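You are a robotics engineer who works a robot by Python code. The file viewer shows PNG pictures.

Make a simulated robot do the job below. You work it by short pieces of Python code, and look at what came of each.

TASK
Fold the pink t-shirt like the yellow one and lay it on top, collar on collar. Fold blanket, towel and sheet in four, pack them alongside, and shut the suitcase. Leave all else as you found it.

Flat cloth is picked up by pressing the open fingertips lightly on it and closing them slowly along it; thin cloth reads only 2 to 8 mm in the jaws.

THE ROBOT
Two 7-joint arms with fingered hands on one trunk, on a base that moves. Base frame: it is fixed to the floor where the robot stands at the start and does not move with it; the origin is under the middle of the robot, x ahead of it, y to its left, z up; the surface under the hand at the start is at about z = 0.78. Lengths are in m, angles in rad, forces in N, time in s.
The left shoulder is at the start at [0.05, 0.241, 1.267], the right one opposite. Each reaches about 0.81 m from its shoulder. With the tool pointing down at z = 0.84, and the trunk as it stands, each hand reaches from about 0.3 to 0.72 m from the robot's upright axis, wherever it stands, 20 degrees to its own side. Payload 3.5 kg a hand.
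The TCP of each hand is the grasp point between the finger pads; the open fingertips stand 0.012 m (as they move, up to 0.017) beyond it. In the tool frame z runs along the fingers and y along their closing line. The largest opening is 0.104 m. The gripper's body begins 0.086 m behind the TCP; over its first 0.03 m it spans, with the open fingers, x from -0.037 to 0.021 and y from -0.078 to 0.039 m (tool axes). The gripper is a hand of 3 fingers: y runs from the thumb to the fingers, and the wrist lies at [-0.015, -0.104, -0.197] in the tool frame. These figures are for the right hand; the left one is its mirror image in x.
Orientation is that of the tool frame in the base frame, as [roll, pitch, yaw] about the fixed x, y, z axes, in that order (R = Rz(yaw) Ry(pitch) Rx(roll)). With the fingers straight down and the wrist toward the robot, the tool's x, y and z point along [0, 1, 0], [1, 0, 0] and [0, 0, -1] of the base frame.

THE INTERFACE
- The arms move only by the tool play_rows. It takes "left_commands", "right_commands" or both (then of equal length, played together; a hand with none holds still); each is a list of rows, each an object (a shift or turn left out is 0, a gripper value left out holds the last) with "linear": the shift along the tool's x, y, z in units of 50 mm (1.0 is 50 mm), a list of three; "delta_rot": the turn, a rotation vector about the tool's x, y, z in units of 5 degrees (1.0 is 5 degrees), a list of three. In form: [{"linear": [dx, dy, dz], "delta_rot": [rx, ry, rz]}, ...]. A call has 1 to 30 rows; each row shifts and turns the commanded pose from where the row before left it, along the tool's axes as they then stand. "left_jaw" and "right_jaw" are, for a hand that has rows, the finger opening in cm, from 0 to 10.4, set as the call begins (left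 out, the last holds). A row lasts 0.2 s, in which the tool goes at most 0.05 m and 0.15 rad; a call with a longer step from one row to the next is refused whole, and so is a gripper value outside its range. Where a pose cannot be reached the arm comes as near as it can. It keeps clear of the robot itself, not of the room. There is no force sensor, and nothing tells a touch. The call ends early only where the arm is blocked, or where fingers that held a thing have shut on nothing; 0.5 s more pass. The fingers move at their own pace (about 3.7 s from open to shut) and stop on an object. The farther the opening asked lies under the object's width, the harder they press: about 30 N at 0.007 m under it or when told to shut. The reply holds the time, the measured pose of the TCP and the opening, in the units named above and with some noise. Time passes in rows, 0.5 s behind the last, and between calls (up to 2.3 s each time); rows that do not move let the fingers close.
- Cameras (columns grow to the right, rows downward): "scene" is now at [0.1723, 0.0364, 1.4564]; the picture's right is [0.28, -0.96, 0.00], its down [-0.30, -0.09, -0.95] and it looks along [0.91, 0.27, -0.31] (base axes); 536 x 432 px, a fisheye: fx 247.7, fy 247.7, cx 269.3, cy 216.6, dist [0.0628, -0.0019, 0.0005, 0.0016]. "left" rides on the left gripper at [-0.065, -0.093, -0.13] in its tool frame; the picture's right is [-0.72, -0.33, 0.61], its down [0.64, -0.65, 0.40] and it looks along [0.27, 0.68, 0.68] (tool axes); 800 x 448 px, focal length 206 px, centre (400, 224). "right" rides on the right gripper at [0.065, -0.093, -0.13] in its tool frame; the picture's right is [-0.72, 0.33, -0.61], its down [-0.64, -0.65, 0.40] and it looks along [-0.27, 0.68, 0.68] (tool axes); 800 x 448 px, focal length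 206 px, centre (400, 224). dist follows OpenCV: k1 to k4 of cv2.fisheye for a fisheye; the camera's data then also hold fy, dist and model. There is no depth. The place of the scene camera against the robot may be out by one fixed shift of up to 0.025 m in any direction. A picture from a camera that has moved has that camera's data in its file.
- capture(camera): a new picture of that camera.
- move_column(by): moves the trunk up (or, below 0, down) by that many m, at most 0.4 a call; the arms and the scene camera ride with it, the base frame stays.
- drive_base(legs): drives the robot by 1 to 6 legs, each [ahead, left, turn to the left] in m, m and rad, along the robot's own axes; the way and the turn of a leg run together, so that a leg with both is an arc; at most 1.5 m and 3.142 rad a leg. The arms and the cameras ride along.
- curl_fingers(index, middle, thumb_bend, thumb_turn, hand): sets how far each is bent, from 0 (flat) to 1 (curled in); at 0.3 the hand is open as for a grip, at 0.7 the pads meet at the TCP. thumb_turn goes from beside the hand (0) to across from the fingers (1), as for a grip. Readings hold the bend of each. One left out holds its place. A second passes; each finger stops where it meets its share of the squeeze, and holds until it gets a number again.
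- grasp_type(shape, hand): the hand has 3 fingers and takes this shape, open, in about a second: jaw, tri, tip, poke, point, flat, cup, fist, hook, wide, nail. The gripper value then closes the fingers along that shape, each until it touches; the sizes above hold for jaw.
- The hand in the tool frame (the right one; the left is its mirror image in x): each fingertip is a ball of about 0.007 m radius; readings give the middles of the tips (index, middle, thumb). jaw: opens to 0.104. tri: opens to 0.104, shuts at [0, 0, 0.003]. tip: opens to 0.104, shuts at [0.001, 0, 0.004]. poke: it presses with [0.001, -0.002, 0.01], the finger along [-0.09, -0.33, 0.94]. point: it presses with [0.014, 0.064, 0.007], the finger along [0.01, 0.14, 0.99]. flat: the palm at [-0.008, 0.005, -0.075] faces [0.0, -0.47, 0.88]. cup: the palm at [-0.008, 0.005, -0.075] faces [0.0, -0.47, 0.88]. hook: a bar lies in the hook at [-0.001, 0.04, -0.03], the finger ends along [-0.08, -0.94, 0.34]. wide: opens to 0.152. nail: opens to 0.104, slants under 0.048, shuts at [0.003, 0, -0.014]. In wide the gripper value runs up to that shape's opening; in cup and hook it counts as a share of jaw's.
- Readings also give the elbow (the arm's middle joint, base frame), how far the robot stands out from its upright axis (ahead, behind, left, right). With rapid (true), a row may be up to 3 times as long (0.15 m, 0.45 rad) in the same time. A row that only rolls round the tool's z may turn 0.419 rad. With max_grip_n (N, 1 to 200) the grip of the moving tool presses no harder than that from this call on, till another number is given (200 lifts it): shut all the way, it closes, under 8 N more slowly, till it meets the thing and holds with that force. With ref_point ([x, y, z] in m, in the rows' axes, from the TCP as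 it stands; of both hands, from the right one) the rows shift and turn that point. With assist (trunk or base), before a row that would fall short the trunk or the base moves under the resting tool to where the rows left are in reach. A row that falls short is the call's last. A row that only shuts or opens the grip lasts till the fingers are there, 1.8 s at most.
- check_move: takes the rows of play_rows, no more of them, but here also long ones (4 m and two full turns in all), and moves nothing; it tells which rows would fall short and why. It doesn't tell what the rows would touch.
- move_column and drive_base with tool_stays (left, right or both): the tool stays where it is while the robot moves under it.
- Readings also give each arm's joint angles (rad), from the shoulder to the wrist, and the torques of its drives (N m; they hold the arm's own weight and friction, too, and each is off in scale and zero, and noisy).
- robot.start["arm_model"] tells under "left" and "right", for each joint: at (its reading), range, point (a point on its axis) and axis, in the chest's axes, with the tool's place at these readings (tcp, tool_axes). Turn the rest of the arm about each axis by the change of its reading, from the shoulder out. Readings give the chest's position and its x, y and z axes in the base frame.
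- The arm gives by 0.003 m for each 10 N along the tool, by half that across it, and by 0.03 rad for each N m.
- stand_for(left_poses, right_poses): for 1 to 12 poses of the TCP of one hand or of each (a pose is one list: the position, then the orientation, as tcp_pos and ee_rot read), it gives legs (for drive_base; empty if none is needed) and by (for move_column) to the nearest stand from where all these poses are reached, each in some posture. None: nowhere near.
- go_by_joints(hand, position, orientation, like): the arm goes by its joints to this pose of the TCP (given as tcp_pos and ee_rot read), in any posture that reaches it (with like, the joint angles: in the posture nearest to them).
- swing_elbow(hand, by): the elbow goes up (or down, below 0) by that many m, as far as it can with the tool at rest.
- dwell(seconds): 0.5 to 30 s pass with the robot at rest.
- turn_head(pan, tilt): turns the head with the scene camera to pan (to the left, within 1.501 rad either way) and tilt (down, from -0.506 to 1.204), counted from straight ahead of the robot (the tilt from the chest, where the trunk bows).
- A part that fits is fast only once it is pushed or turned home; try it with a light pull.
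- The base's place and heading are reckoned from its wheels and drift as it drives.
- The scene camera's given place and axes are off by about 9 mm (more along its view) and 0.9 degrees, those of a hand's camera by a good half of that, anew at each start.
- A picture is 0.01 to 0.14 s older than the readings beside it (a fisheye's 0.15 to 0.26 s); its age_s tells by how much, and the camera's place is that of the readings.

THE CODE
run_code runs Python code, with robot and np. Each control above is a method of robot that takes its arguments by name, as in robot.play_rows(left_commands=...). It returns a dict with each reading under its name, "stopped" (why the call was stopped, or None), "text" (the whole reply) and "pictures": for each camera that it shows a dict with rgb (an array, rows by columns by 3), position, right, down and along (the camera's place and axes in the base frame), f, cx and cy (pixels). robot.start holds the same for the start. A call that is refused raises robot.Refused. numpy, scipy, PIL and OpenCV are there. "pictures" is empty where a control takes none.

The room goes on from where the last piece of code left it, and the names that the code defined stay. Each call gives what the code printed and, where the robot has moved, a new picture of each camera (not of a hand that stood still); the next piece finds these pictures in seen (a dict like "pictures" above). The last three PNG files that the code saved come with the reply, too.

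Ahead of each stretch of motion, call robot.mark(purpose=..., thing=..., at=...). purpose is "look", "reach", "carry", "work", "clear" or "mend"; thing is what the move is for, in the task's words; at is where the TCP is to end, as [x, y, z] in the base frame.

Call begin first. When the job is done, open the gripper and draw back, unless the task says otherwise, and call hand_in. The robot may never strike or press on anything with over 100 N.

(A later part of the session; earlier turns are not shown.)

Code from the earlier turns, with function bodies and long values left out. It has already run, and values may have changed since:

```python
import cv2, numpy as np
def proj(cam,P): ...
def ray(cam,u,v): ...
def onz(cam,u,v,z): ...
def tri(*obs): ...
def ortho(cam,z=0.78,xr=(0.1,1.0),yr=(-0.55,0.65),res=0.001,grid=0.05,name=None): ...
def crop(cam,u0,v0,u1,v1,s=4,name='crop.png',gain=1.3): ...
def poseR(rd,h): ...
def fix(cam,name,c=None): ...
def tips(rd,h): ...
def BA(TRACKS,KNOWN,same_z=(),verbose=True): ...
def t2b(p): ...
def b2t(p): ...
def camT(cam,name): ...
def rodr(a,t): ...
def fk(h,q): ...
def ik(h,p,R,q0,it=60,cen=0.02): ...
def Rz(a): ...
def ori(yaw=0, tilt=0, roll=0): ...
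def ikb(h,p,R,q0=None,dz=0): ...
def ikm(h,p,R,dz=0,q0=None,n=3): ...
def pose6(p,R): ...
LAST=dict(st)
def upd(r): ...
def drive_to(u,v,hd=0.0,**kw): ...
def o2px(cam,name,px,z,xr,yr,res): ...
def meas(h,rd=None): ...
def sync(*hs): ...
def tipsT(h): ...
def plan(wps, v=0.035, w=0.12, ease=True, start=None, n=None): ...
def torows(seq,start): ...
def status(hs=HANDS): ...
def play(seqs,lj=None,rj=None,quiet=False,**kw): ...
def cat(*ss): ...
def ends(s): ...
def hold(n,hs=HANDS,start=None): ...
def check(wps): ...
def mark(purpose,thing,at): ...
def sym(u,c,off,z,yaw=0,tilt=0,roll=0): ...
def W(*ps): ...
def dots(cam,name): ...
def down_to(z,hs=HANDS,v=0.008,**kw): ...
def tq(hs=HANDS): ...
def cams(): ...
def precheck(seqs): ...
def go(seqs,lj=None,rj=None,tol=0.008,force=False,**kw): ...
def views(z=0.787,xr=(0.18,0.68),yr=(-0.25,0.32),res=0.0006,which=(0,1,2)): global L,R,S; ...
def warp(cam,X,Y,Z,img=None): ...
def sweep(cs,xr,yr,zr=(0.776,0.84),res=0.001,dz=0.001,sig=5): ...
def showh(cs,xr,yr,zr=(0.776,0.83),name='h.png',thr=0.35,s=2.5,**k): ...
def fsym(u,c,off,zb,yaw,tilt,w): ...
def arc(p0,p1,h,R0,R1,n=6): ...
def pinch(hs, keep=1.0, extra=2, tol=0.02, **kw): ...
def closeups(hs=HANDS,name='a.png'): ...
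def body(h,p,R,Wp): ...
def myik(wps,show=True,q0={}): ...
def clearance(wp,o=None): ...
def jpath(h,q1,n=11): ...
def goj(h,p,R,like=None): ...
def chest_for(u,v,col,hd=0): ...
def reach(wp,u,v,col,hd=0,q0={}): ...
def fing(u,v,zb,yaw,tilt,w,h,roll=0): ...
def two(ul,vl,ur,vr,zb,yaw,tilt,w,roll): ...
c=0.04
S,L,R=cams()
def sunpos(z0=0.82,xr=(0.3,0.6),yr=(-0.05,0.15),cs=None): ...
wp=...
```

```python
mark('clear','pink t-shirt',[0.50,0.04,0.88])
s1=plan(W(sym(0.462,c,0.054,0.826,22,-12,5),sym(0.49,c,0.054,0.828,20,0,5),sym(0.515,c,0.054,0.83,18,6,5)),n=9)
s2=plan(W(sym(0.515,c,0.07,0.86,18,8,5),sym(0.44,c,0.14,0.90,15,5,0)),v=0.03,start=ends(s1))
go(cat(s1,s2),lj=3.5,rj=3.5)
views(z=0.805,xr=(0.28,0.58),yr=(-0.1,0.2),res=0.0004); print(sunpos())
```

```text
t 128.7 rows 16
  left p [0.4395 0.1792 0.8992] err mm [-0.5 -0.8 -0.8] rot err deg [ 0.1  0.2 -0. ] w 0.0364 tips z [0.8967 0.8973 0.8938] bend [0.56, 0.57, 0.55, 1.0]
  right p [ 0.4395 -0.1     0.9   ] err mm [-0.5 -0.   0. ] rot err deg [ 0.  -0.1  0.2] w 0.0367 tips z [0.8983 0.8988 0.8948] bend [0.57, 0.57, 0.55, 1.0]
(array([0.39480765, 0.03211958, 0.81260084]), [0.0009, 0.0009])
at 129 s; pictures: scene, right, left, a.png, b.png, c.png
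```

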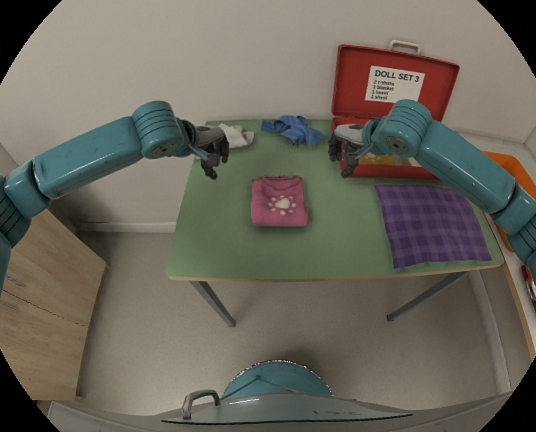

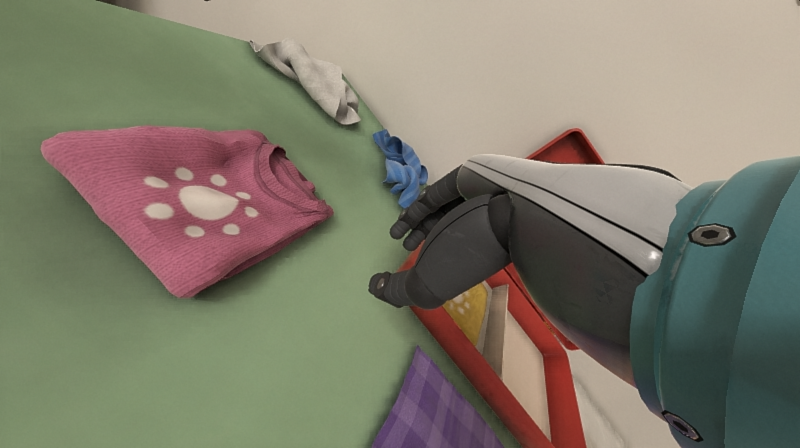

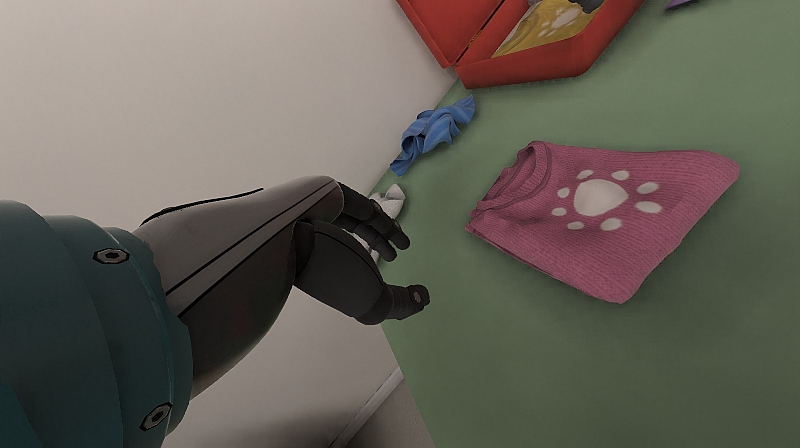

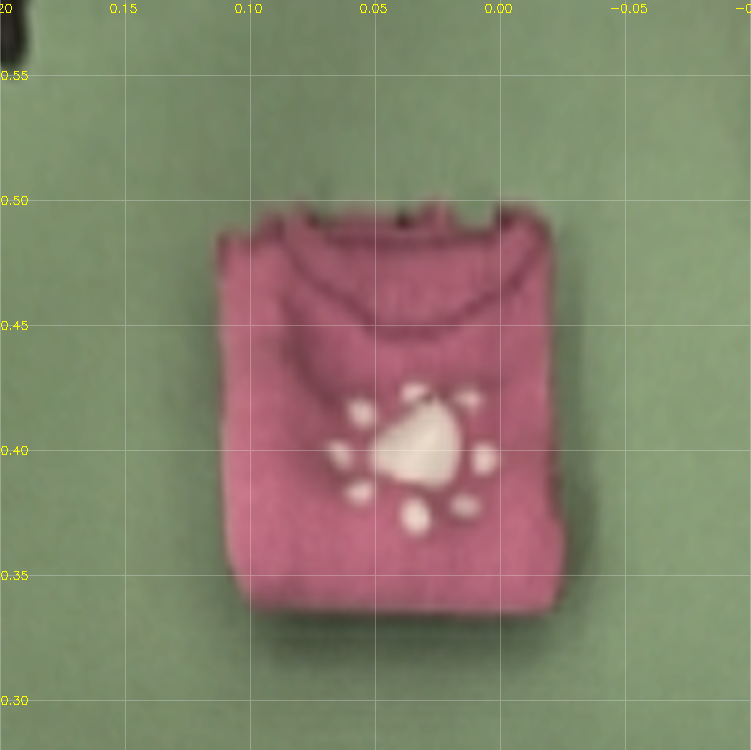

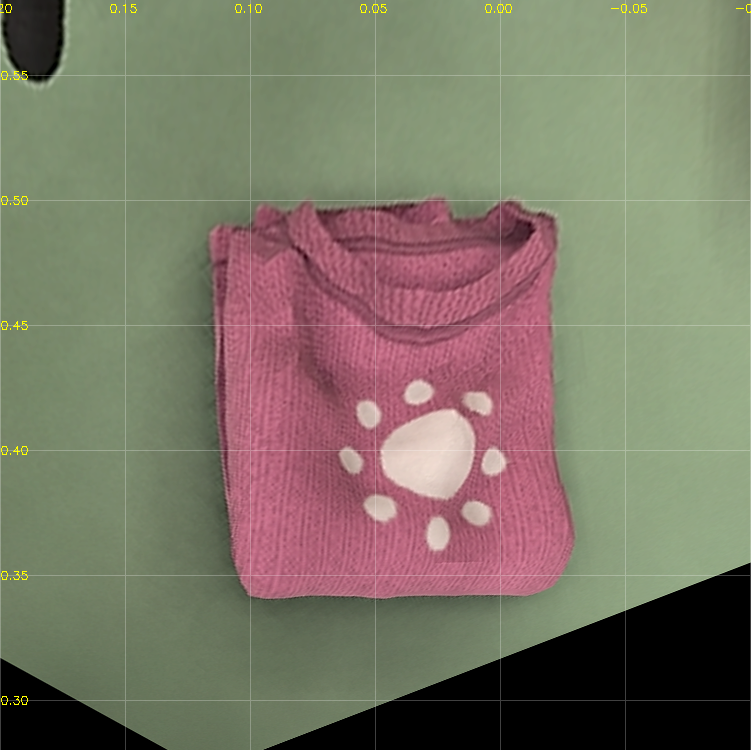

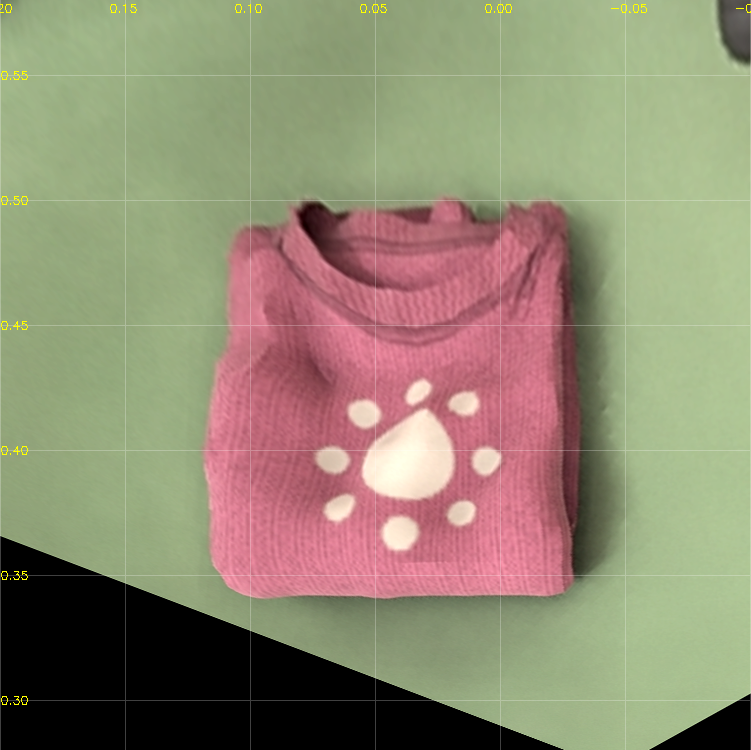

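```python
def thumb(u,v,zc,yaw,tilt,w,roll=0):
    R=ori(yaw,tilt,roll); return (np.array([u,v,zc])-R@np.array([0,-(w/2+0.0085),0.003]),R)
B1=thumb(0.315,0.043,0.835,0,25,0.05); B2=thumb(0.324,0.043,0.790,0,25,0.05); B3=thumb(0.36,0.043,0.7905,0,25,0.0)
wp={'right':[B1,B2,B3,([0.40,0.03,0.95],ori(0,45)),([0.55,-0.22,1.0],ori(0,45)),([0.66,-0.25,0.98],ori(0,45)),([0.575,-0.25,0.83],ori(0,15))]}
myik(wp); check(wp)
mark('reach','folded pink t-shirt',[0.366,0.043,0.797])
s1=plan({'right':[([0.35,-0.02,0.885],ori(5,18)),B1],'left':[([0.42,0.22,0.90],ori(-15,5)),([0.40,0.25,0.90],ori(-15,5))]},v=0.03)
go(s1,rj=5)
go(plan({'right':[B2]},v=0.01)); closeups(['right']); print(tipsT('right'))
```

```text
right [0.344 0.043 0.852] e 0.000 mg 0.40 [ 0.95  0.27 -1.41  1.92 -0.24 -1.61  1.4 ] elbow [ 0.13 -0.25  0.96]
right [0.353 0.043 0.807] e 0.000 mg 0.52 [ 0.91  0.26 -1.45  1.79 -0.3  -1.49  1.47] elbow [ 0.12 -0.25  0.95]
right [0.366 0.043 0.797] e 0.000 mg 0.57 [ 0.92  0.25 -1.45  1.72 -0.3  -1.43  1.49] elbow [ 0.12 -0.24  0.95]
right [0.4  0.03 0.95] e 0.000 mg 0.44 [ 1.08  0.31 -1.42  1.95 -0.46 -1.56  1.42] elbow [ 0.15 -0.26  0.99]
right [ 0.55 -0.22  1.  ] e 0.000 mg 0.85 [ 1.26  0.86 -1.24  1.66 -0.1  -0.77  1.43] elbow [ 0.12 -0.41  1.08]
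right [ 0.66 -0.25  0.98] e 0.000 mg 0.86 [ 1.37  0.54 -1.24  0.89 -0.14 -0.32  1.42] elbow [ 0.18 -0.33  1.08]
right [ 0.575 -0.25   0.83 ] e 0.000 mg 0.79 [ 1.5   0.59 -1.78  0.97  0.79 -0.44  1.01] elbow [ 0.17 -0.34  1.1 ]
every row is in reach
right fingertips at the last pose, as now bent (base frame): [[0.648, 0.017, 0.833], [0.654, 0.002, 0.834], [0.605, -0.008, 0.821]]
t 131.1 rows 9
  right p [0.3428 0.0428 0.8515] err mm [-1.2 -0.2 -0.4] rot err deg [-0.3 -0.1  0.2] w 0.049 tips z [0.8624 0.8627 0.8352] bend [0.51, 0.51, 0.51, 1.0]
  left p [0.3998 0.2501 0.8998] err mm [-0.2  0.1 -0.2] rot err deg [ 0.1  0.2 -0.2] w 0.0364 tips z [0.8973 0.8979 0.8944] bend [0.56, 0.57, 0.55, 1.0]
t 132.9 rows 7
  right p [0.3524 0.0425 0.8061] err mm [-0.7 -0.5 -0.8] rot err deg [-0.3 -0.1  0.3] w 0.049 tips z [0.817  0.8172 0.7898] bend [0.51, 0.51, 0.51, 1.0]
[[0.3829802  0.04864707 0.81699229]
 [0.38365731 0.03185153 0.81723997]
 [0.32432388 0.04259217 0.7897845 ]]
at 133 s; pictures: scene, right, left, a.png
```

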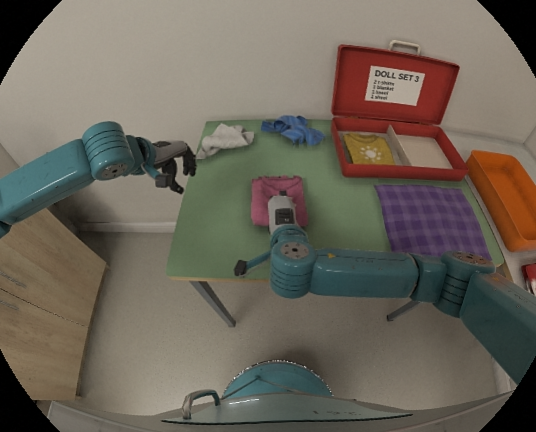

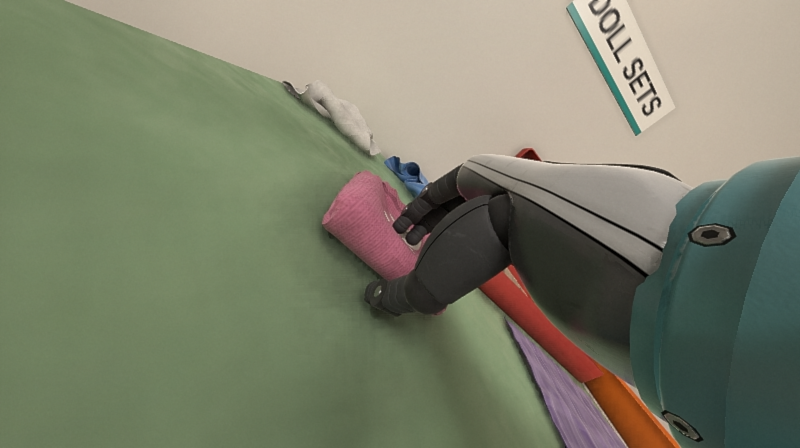

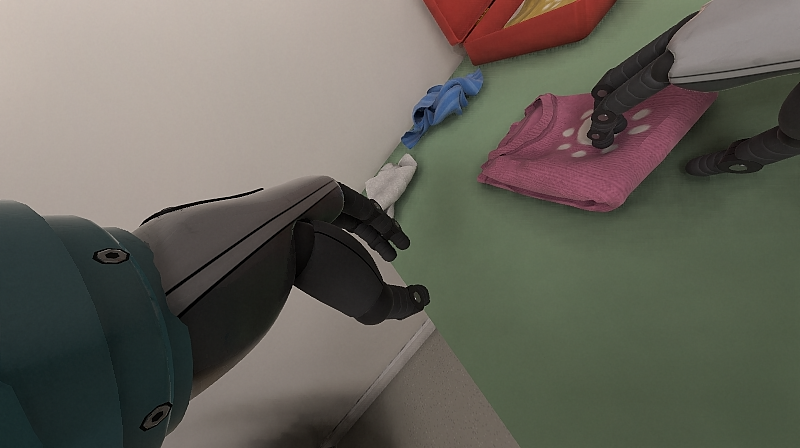

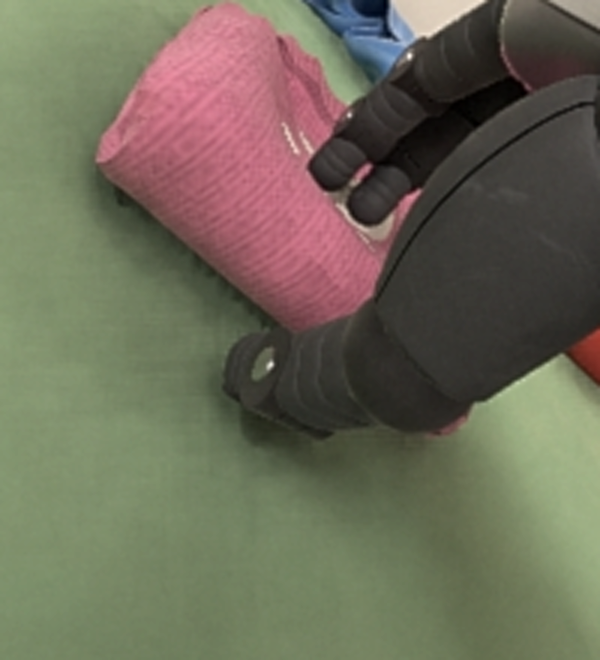

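```python
B3=thumb(0.363,0.043,0.7895,0,25,0.0)
s1=plan({'right':[B3]},n=9,ease=False); go(cat(s1,hold(3,['right'],start=ends(s1))),rj=0,max_grip_n=20,tol=0.02); closeups(['right']); print(LAST['right_fingertips'])
mark('carry','folded pink t-shirt',[0.575,-0.25,0.83])
go(plan({'right':[([0.375,0.043,0.83],ori(0,32)),([0.40,0.043,0.88],ori(0,45))]},v=0.018))
```

```text
t 135.8 rows 12
  right p [0.3693 0.043  0.7984] err mm [-0.2 -0.   2.6] rot err deg [-0.3 -0.4  0.2] w 0.0 tips z [0.7962 0.7972 0.7912] bend [0.69, 0.7, 0.68, 1.0]
[[0.0062, 0.0034, 0.004], [-0.0107, 0.0062, 0.0043], [-0.0006, -0.0108, 0.0028]]
t 137.8 rows 8
  right p [0.3995 0.0424 0.8794] err mm [-0.5 -0.6 -0.6] rot err deg [-0.2 -0.4  0.1] w 0.0 tips z [0.879  0.8808 0.8697] bend [0.69, 0.7, 0.68, 1.0]
at 138 s; pictures: scene, right, a.png
```

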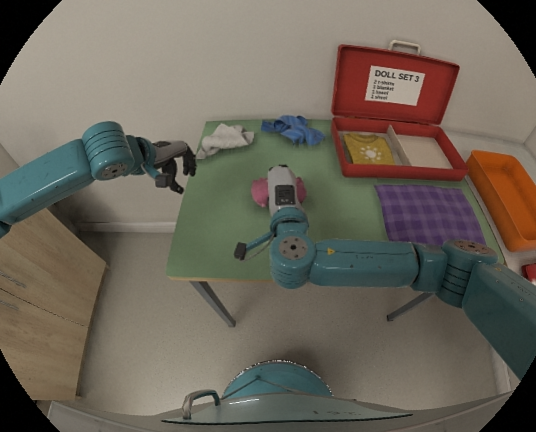

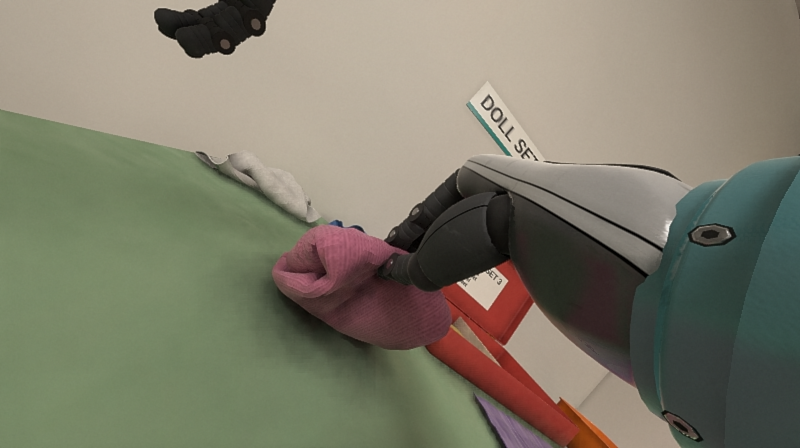

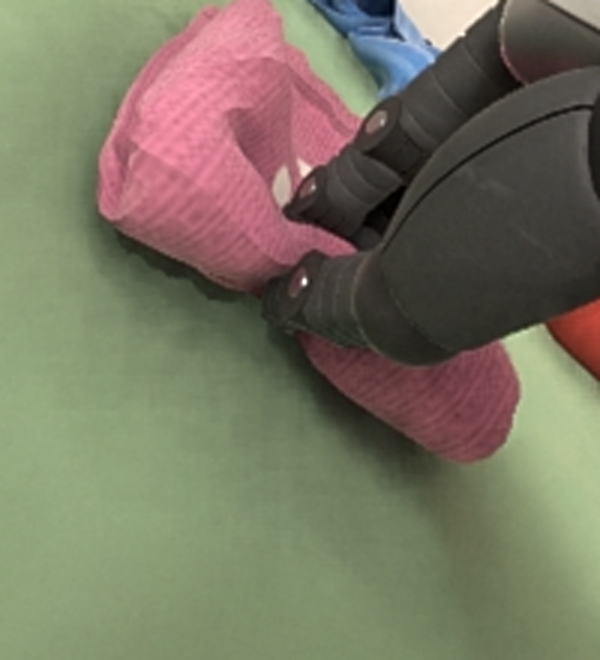

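```python
go(plan({'right':[([0.425,0.03,0.95],ori(0,50))]},v=0.02))
S,L,R=cams(); crop(L,440,0,800,260,s=3,name='a.png',gain=1.6); crop(R,240,190,500,420,s=3.5,name='b.png');
```

```text
t 142.0 rows 6
  right p [0.4241 0.0293 0.9491] err mm [-0.9 -0.7 -0.9] rot err deg [-0.2  0.   0.1] w 0.0 tips z [0.9491 0.9508 0.939 ] bend [0.7, 0.7, 0.68, 1.0]
at 142 s; pictures: scene, right, a.png, b.png
```

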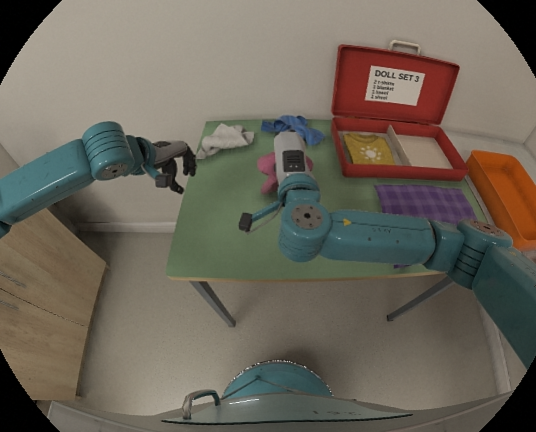

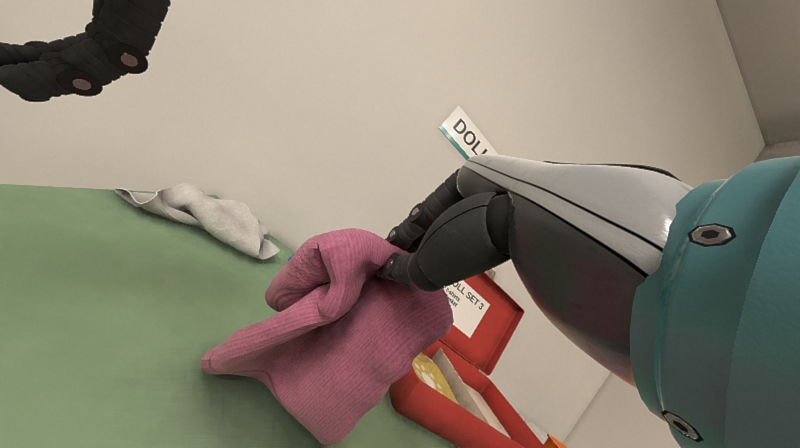

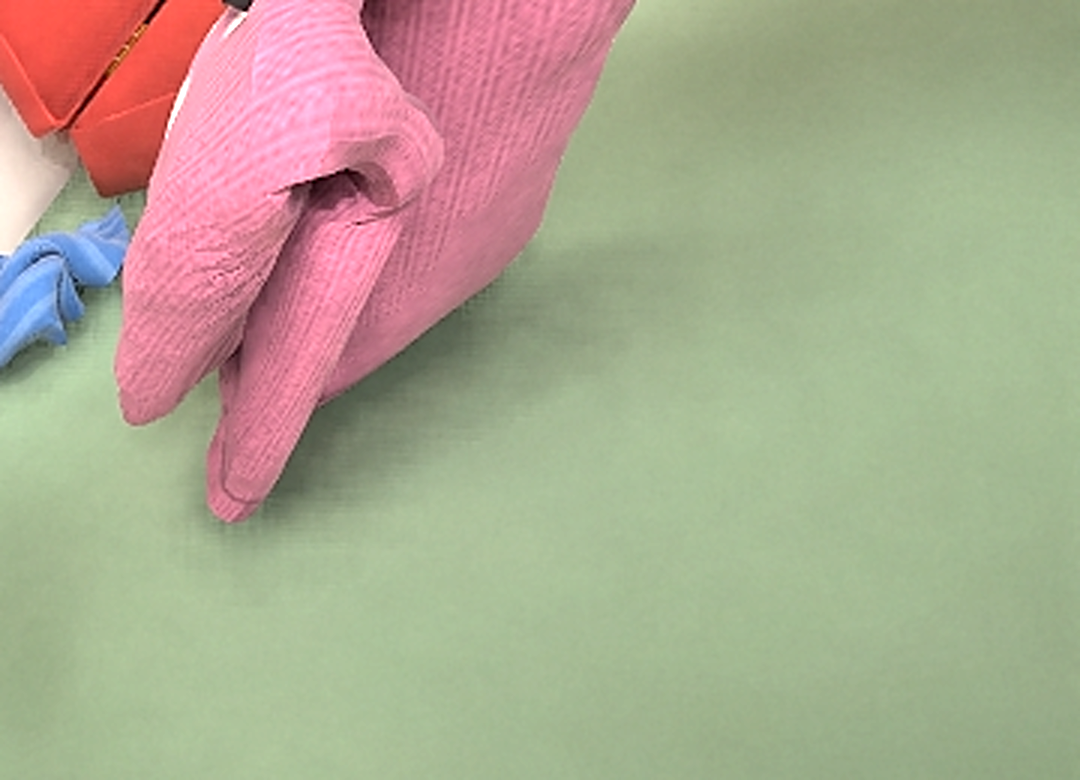

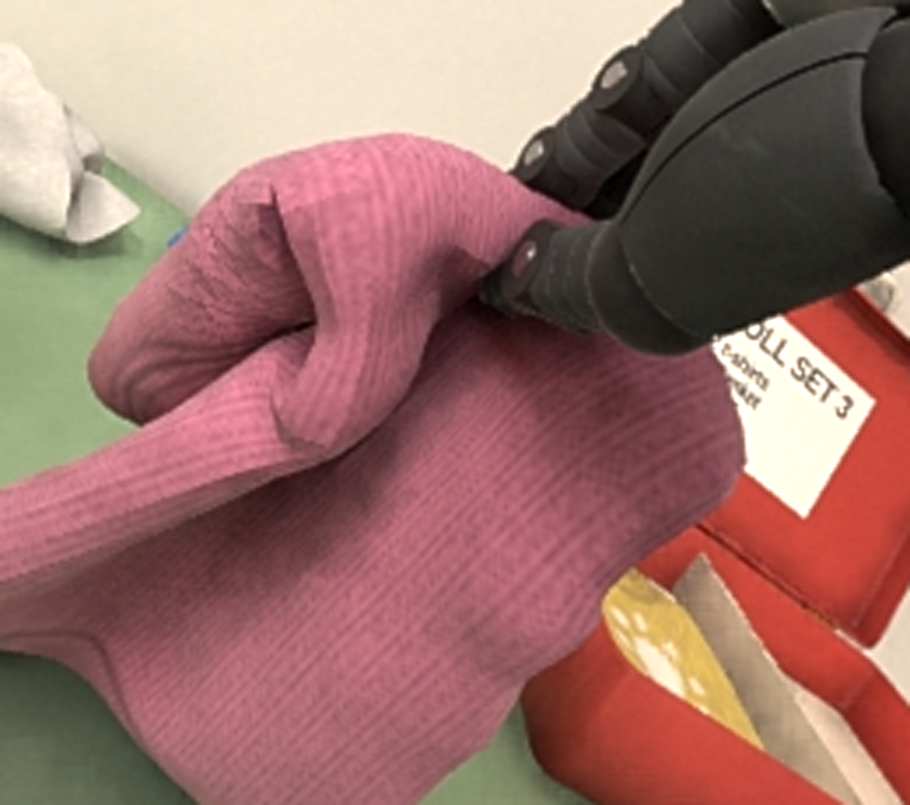

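```python
print(tri((L,517.7,171.7),(R,205,368)),tri((L,618,80),(R,330,445)),tri((L,485,140),(R,272,305)))
ortho(S,z=0.805,xr=(0.45,0.85),yr=(-0.6,-0.1),res=0.0005,name='a.png');
```

```text
(array([0.45973207, 0.07951452, 0.77717838]), [0.0013, 0.0013]) (array([ 0.40845426, -0.02214659,  0.8146517 ]), [0.0019, 0.0019]) (array([0.50306515, 0.07012206, 0.82207994]), [0.0005, 0.0005])
at 142 s; pictures: a.png
```

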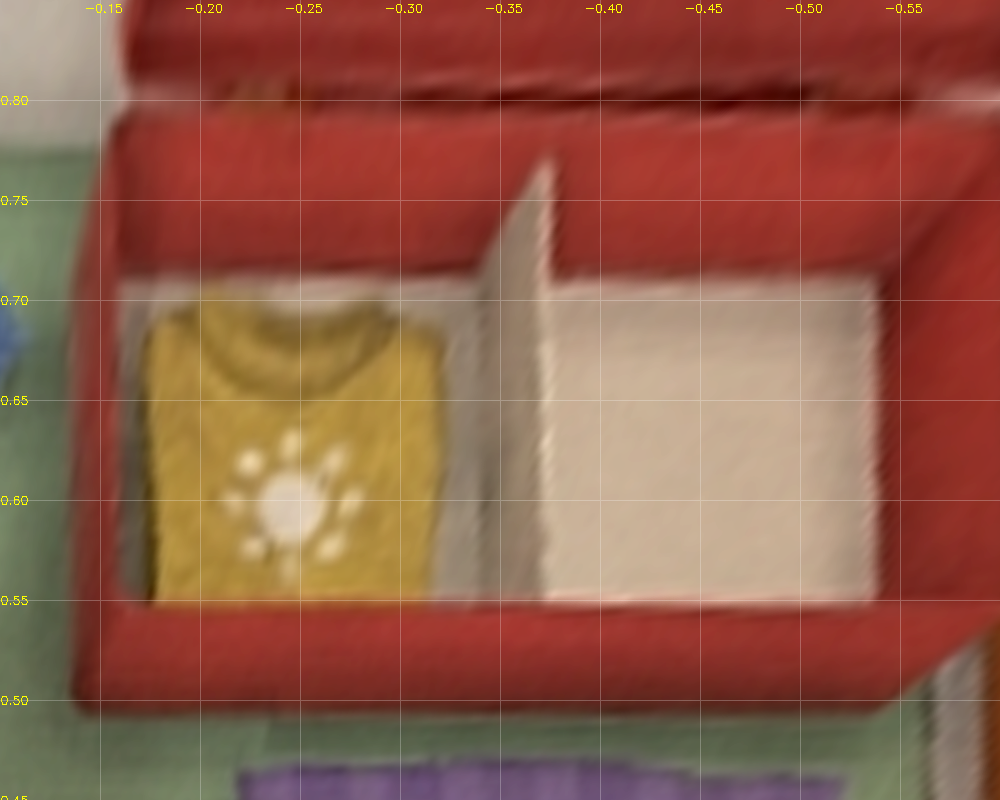

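```python
mark('carry','folded pink t-shirt',[0.575,-0.245,0.835])
wp={'right':[([0.47,0.0,1.02],ori(0,45)),([0.57,-0.15,1.045],ori(0,38)),([0.675,-0.24,1.04],ori(0,33)),([0.697,-0.245,1.0],ori(0,32))],
    'left':[([0.40,0.23,0.91],ori(-15,5)),([0.43,0.12,0.92],ori(-15,8)),([0.47,0.02,0.93],ori(-12,10)),([0.49,-0.01,0.93],ori(-10,10))]}
clearance(wp); go(plan(wp,v=0.025))
S,L,R=cams(); crop(L,400,0,800,300,s=3,name='a.png',gain=1.6); crop(R,200,190,540,448,s=3,name='b.png');
```

```text
clear [0.093 0.165 0.164 0.133] 55 35 35 35 | ik err 0.01 | margin [0.58 0.75 0.59 0.13]
right hand would fall short: row 20, 21 (row 20: the arm is stretched; short by 0.009 m and 0.0 rad; the last pose is in reach with the trunk moved by -0.15 m; with assist the robot looks for a place from which the rows are in reach)
left fingertips at the last pose, as now bent (base frame): [[0.478, 0.187, 0.93], [0.474, 0.204, 0.93], [0.428, 0.181, 0.922]]
right fingertips at the last pose, as now bent (base frame): [[0.737, 0.064, 0.999], [0.746, 0.049, 1.0], [0.729, 0.051, 0.992]]
Traceback (most recent call last):
  File "code69", line 5, in <module>
    clearance(wp); go(plan(wp,v=0.025))
                   ~~^^^^^^^^^^^^^^^^^^
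  File "code23", line 10, in go
    if not force: raise RuntimeError('not in reach; nothing moved')
                  ^^^^^^^^^^^^^^^^^^^^^^^^^^^^^^^^^^^^^^^^^^^^^^^^^
RuntimeError: not in reach; nothing moved
at 143 s; pictures: scene
```

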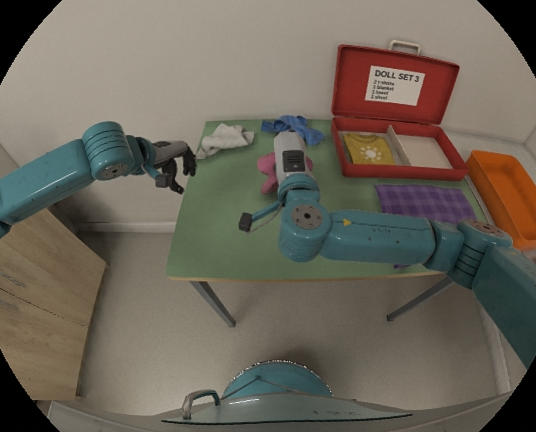

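```python
wp={'right':[([0.47,0.0,1.02],ori(0,46)),([0.57,-0.15,1.045],ori(0,43)),([0.67,-0.24,1.04],ori(0,42)),([0.692,-0.245,1.0],ori(0,42))],
    'left':[([0.40,0.23,0.91],ori(-15,5)),([0.43,0.12,0.92],ori(-15,8)),([0.47,0.02,0.93],ori(-12,10)),([0.49,-0.01,0.93],ori(-10,10))]}
clearance(wp); go(plan(wp,v=0.025))
S,L,R=cams(); crop(L,400,0,800,300,s=3,name='a.png',gain=1.6); crop(R,200,190,540,448,s=3,name='b.png');
```

```text
clear [0.093 0.162 0.155 0.127] 55 35 35 35 | ik err 0.0 | margin [0.58 0.75 0.59 0.44]
t 147.3 rows 21
  right p [ 0.6918 -0.2446  1.0006] err mm [-0.2  0.4  0.6] rot err deg [-0.2 -0.5  0.1] w 0.0 tips z [0.9999 1.0017 0.9912] bend [0.7, 0.7, 0.68, 1.0]
  left p [ 0.4898 -0.0098  0.9287] err mm [-0.2  0.2 -1.3] rot err deg [-0.1  0.4 -0.1] w 0.0364 tips z [0.9283 0.9289 0.9211] bend [0.56, 0.57, 0.55, 1.0]
at 148 s; pictures: scene, right, left, a.png, b.png
```

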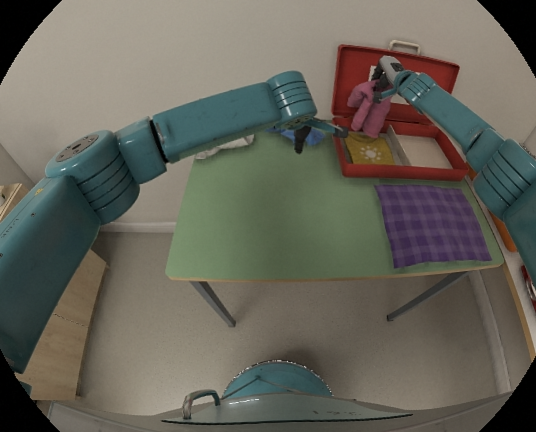

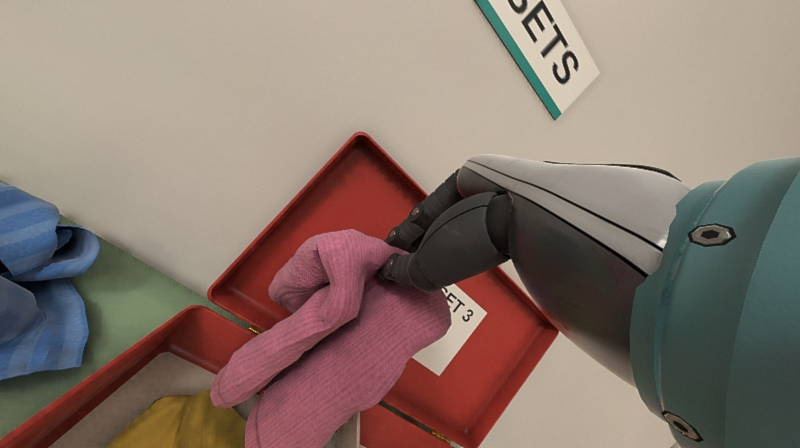

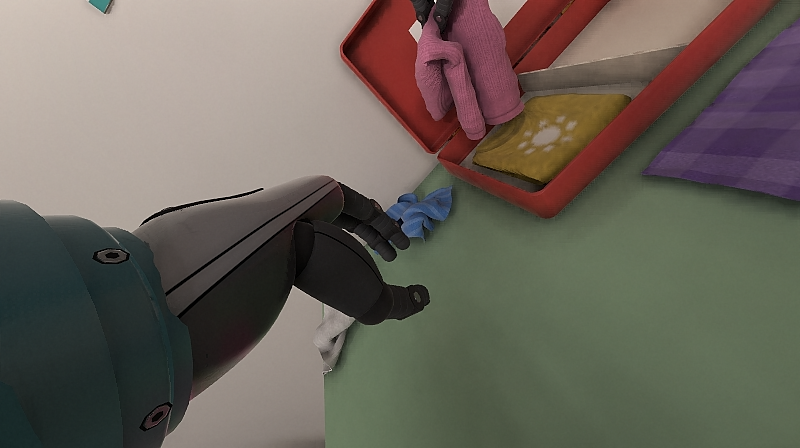

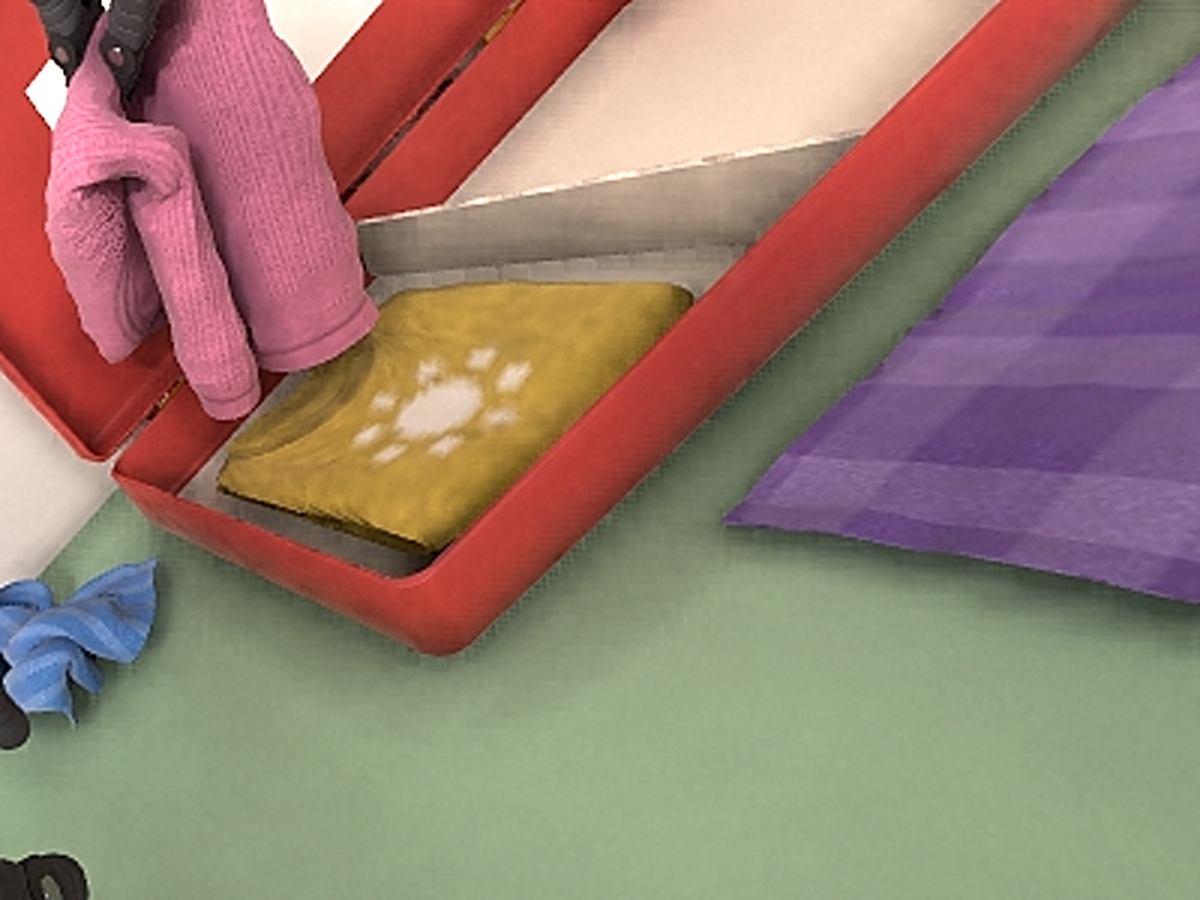

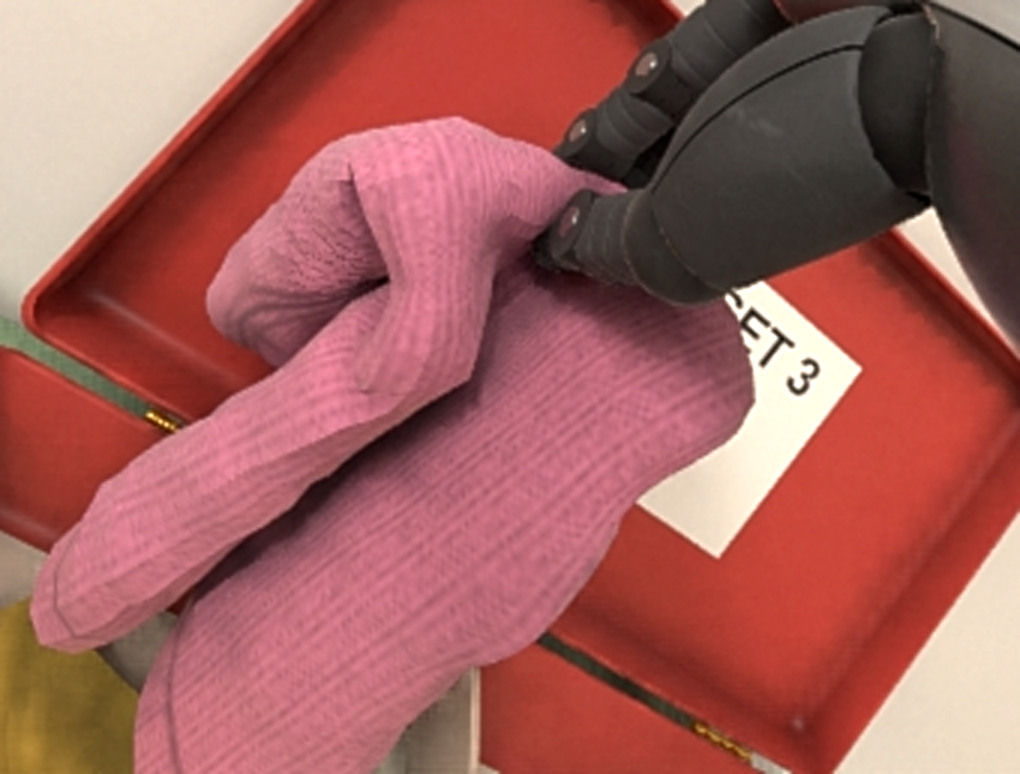

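```python
crop(S,335,60,425,180,s=8,name='a.png')
print(tri((L,476,138),(R,214,404),(S,354,131)),tri((L,525,106),(S,377,137)),tri((L,437,120),(R,272,300)))
print(tri((L,546,135),(S,371,154)))
```

```text
(array([ 0.6885056 , -0.2119227 ,  0.82377139]), [0.0054, 0.0055, 0.0034]) (array([ 0.64090117, -0.27205427,  0.83516532]), [0.0012, 0.0012]) (array([ 0.74450128, -0.19629734,  0.87991082]), [0.0049, 0.0049])
(array([ 0.5922398 , -0.24610555,  0.80731027]), [0.0009, 0.0009])
at 148 s; pictures: a.png
```

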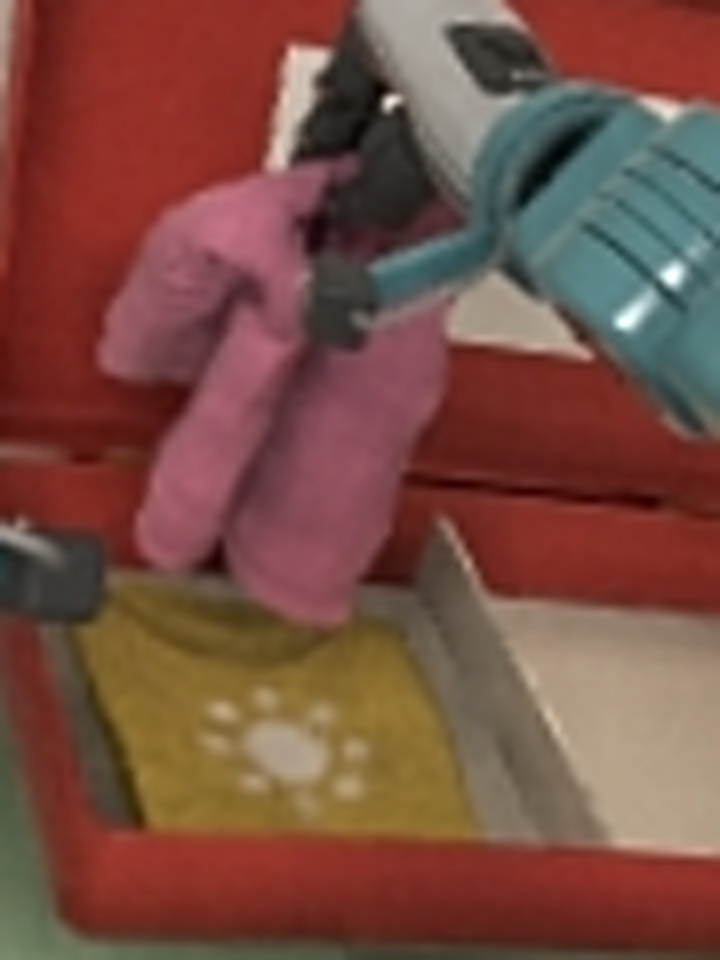

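```python
drive_to(-0.107,0.0434); sync()
wp={'right':[([0.745,-0.24,0.995],ori(22,42)),([0.742,-0.24,0.968],ori(25,42))]}
go(plan(wp,v=0.015))
S,L,R=cams(); crop(L,400,0,800,300,s=3,name='a.png',gain=1.6); crop(S,345,60,445,200,s=7,name='b.png');
```

```text
base [-0.1038  0.0455] -0.04
right hand would fall short: row 3, 4, 5, 6, 7 (row 3: the arm is stretched; short by 0.001 m and 0.07 rad; the last pose is in reach with the trunk moved by -0.2 m; with assist the robot looks for a place from which the rows are in reach)
right fingertips at the last pose, as now bent (base frame): [[0.774, 0.086, 0.967], [0.787, 0.076, 0.969], [0.772, 0.072, 0.959]]
Traceback (most recent call last):
  File "code72", line 4, in <module>
    go(plan(wp,v=0.015))
    ~~^^^^^^^^^^^^^^^^^^
  File "code23", line 10, in go
    if not force: raise RuntimeError('not in reach; nothing moved')
                  ^^^^^^^^^^^^^^^^^^^^^^^^^^^^^^^^^^^^^^^^^^^^^^^^^
RuntimeError: not in reach; nothing moved
at 150 s; pictures: scene, right, left
```

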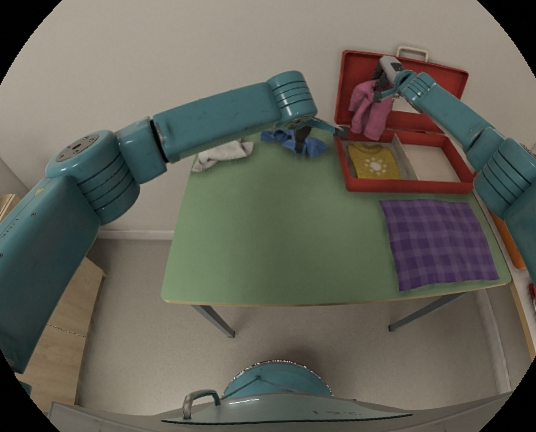

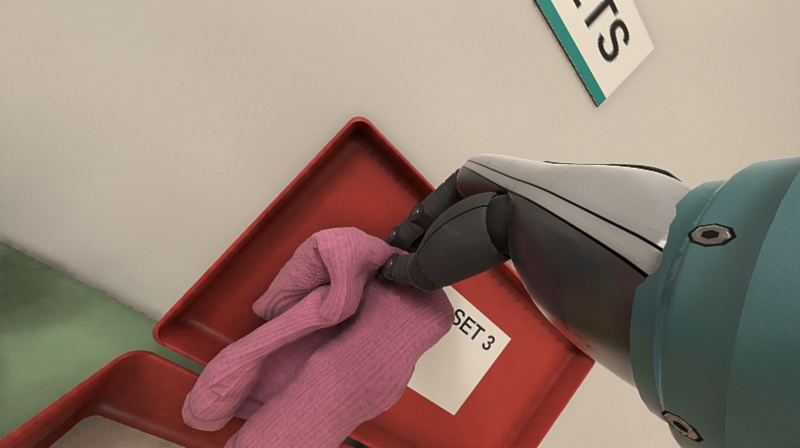

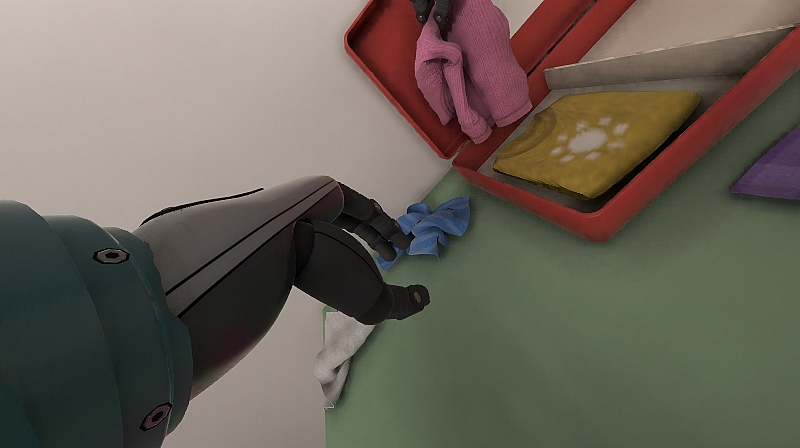

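```python
S,L,R=cams(); print(tri((L,481,143),(S,362,140)),tri((L,532,107),(S,381,142)))
wp={'right':[([0.735,-0.242,0.97],ori(10,44)),([0.68,-0.243,0.958],ori(10,42)),([0.627,-0.245,0.932],ori(4,38)),([0.59,-0.246,0.895],ori(0,33))]}
go(plan(wp,v=0.016))
S,L,R=cams(); crop(L,400,0,800,300,s=3,name='a.png',gain=1.6); crop(S,335,90,445,200,s=7,name='b.png');
```

```text
(array([ 0.80153172, -0.25600622,  0.75868658]), [0.0177, 0.0177]) (array([ 0.72689102, -0.30819374,  0.79672058]), [0.0015, 0.0015])
t 154.0 rows 15
  right p [ 0.5899 -0.2456  0.896 ] err mm [-0.1  0.4  1. ] rot err deg [ 0.1  0.  -0.1] w 0.0 tips z [0.8934 0.8962 0.8878] bend [0.7, 0.7, 0.68, 1.0]
at 154 s; pictures: scene, right, a.png, b.png
```

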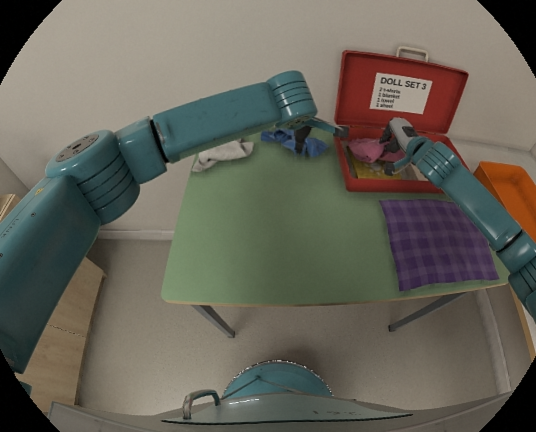

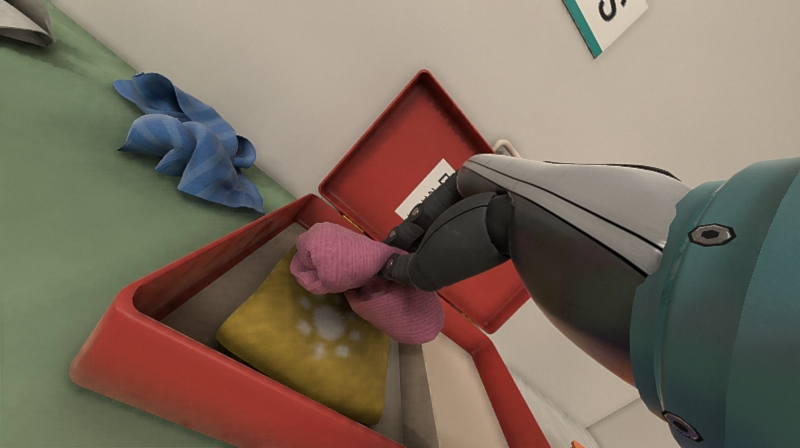

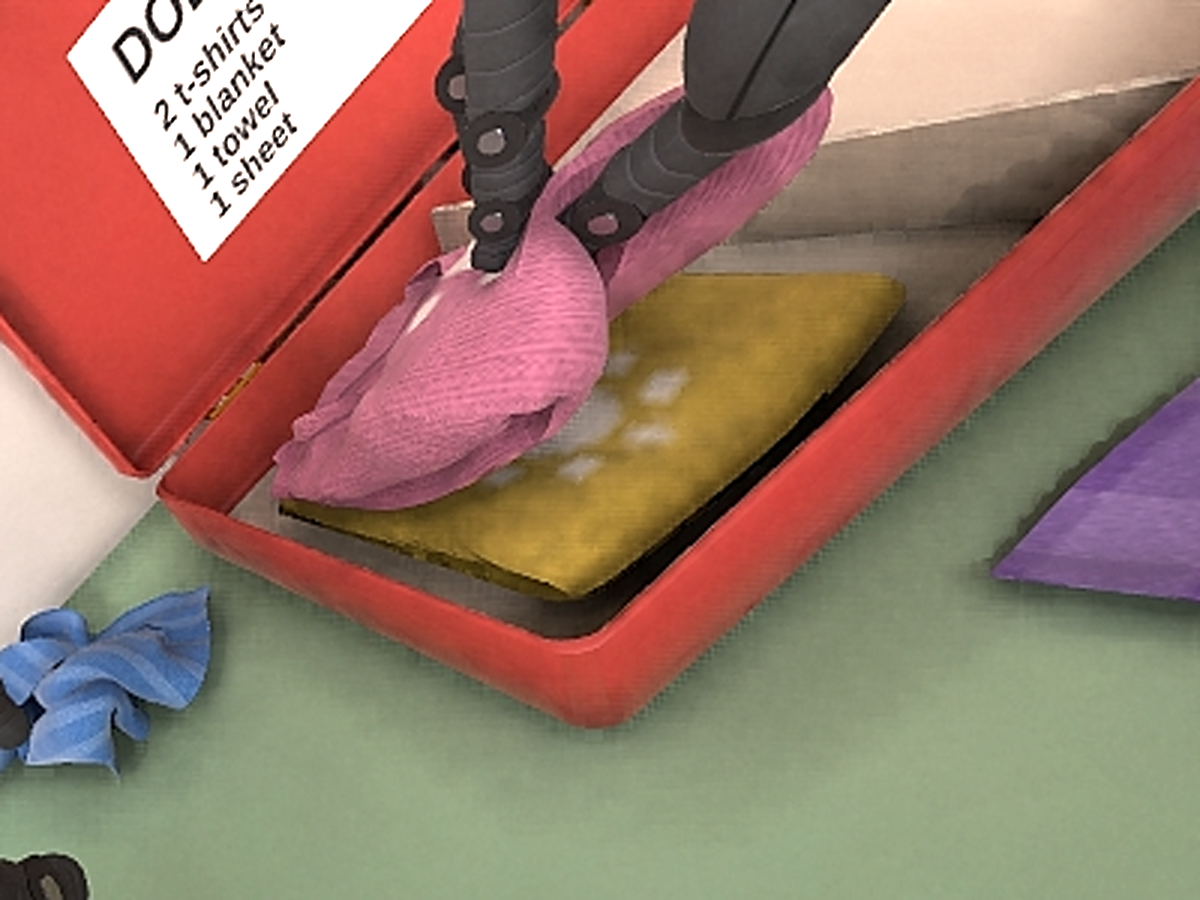

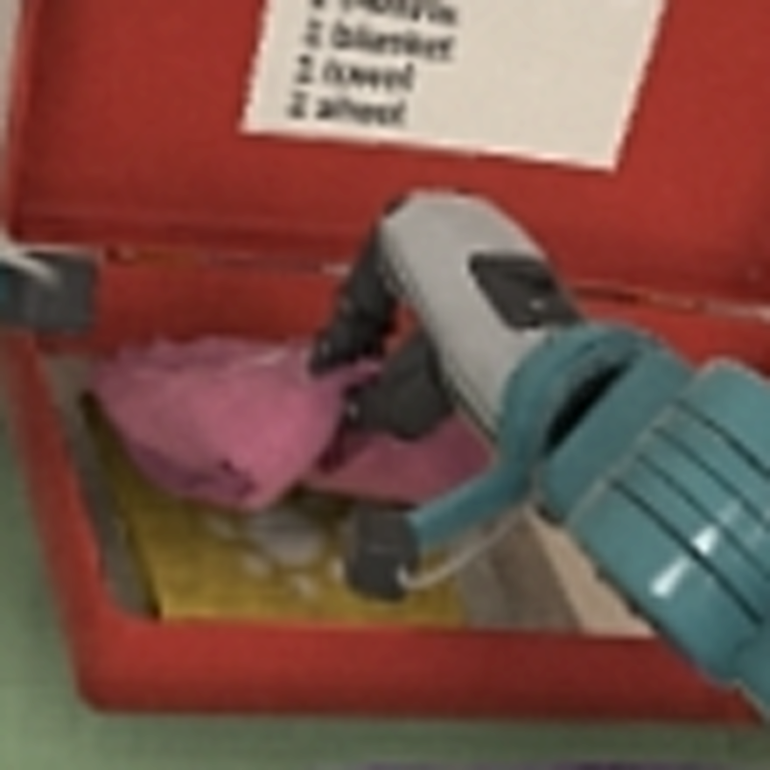

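```python
wp={'right':[([0.57,-0.247,0.865],ori(0,27)),([0.568,-0.247,0.842],ori(0,20)),([0.572,-0.247,0.83],ori(0,15))]}
go(plan(wp,v=0.012))
S,L,R=cams(); crop(L,400,0,800,300,s=3,name='a.png',gain=1.6); ortho(L,z=0.825,xr=(0.48,0.78),yr=(-0.40,-0.1),res=0.0004,name='b.png');
```

```text
t 159.1 rows 9
  right p [ 0.5711 -0.2468  0.831 ] err mm [-0.9  0.2  1. ] rot err deg [ 0.1  0.  -0.1] w 0.0 tips z [0.8274 0.8295 0.8255] bend [0.7, 0.71, 0.68, 1.0]
at 159 s; pictures: scene, right, a.png, b.png
```

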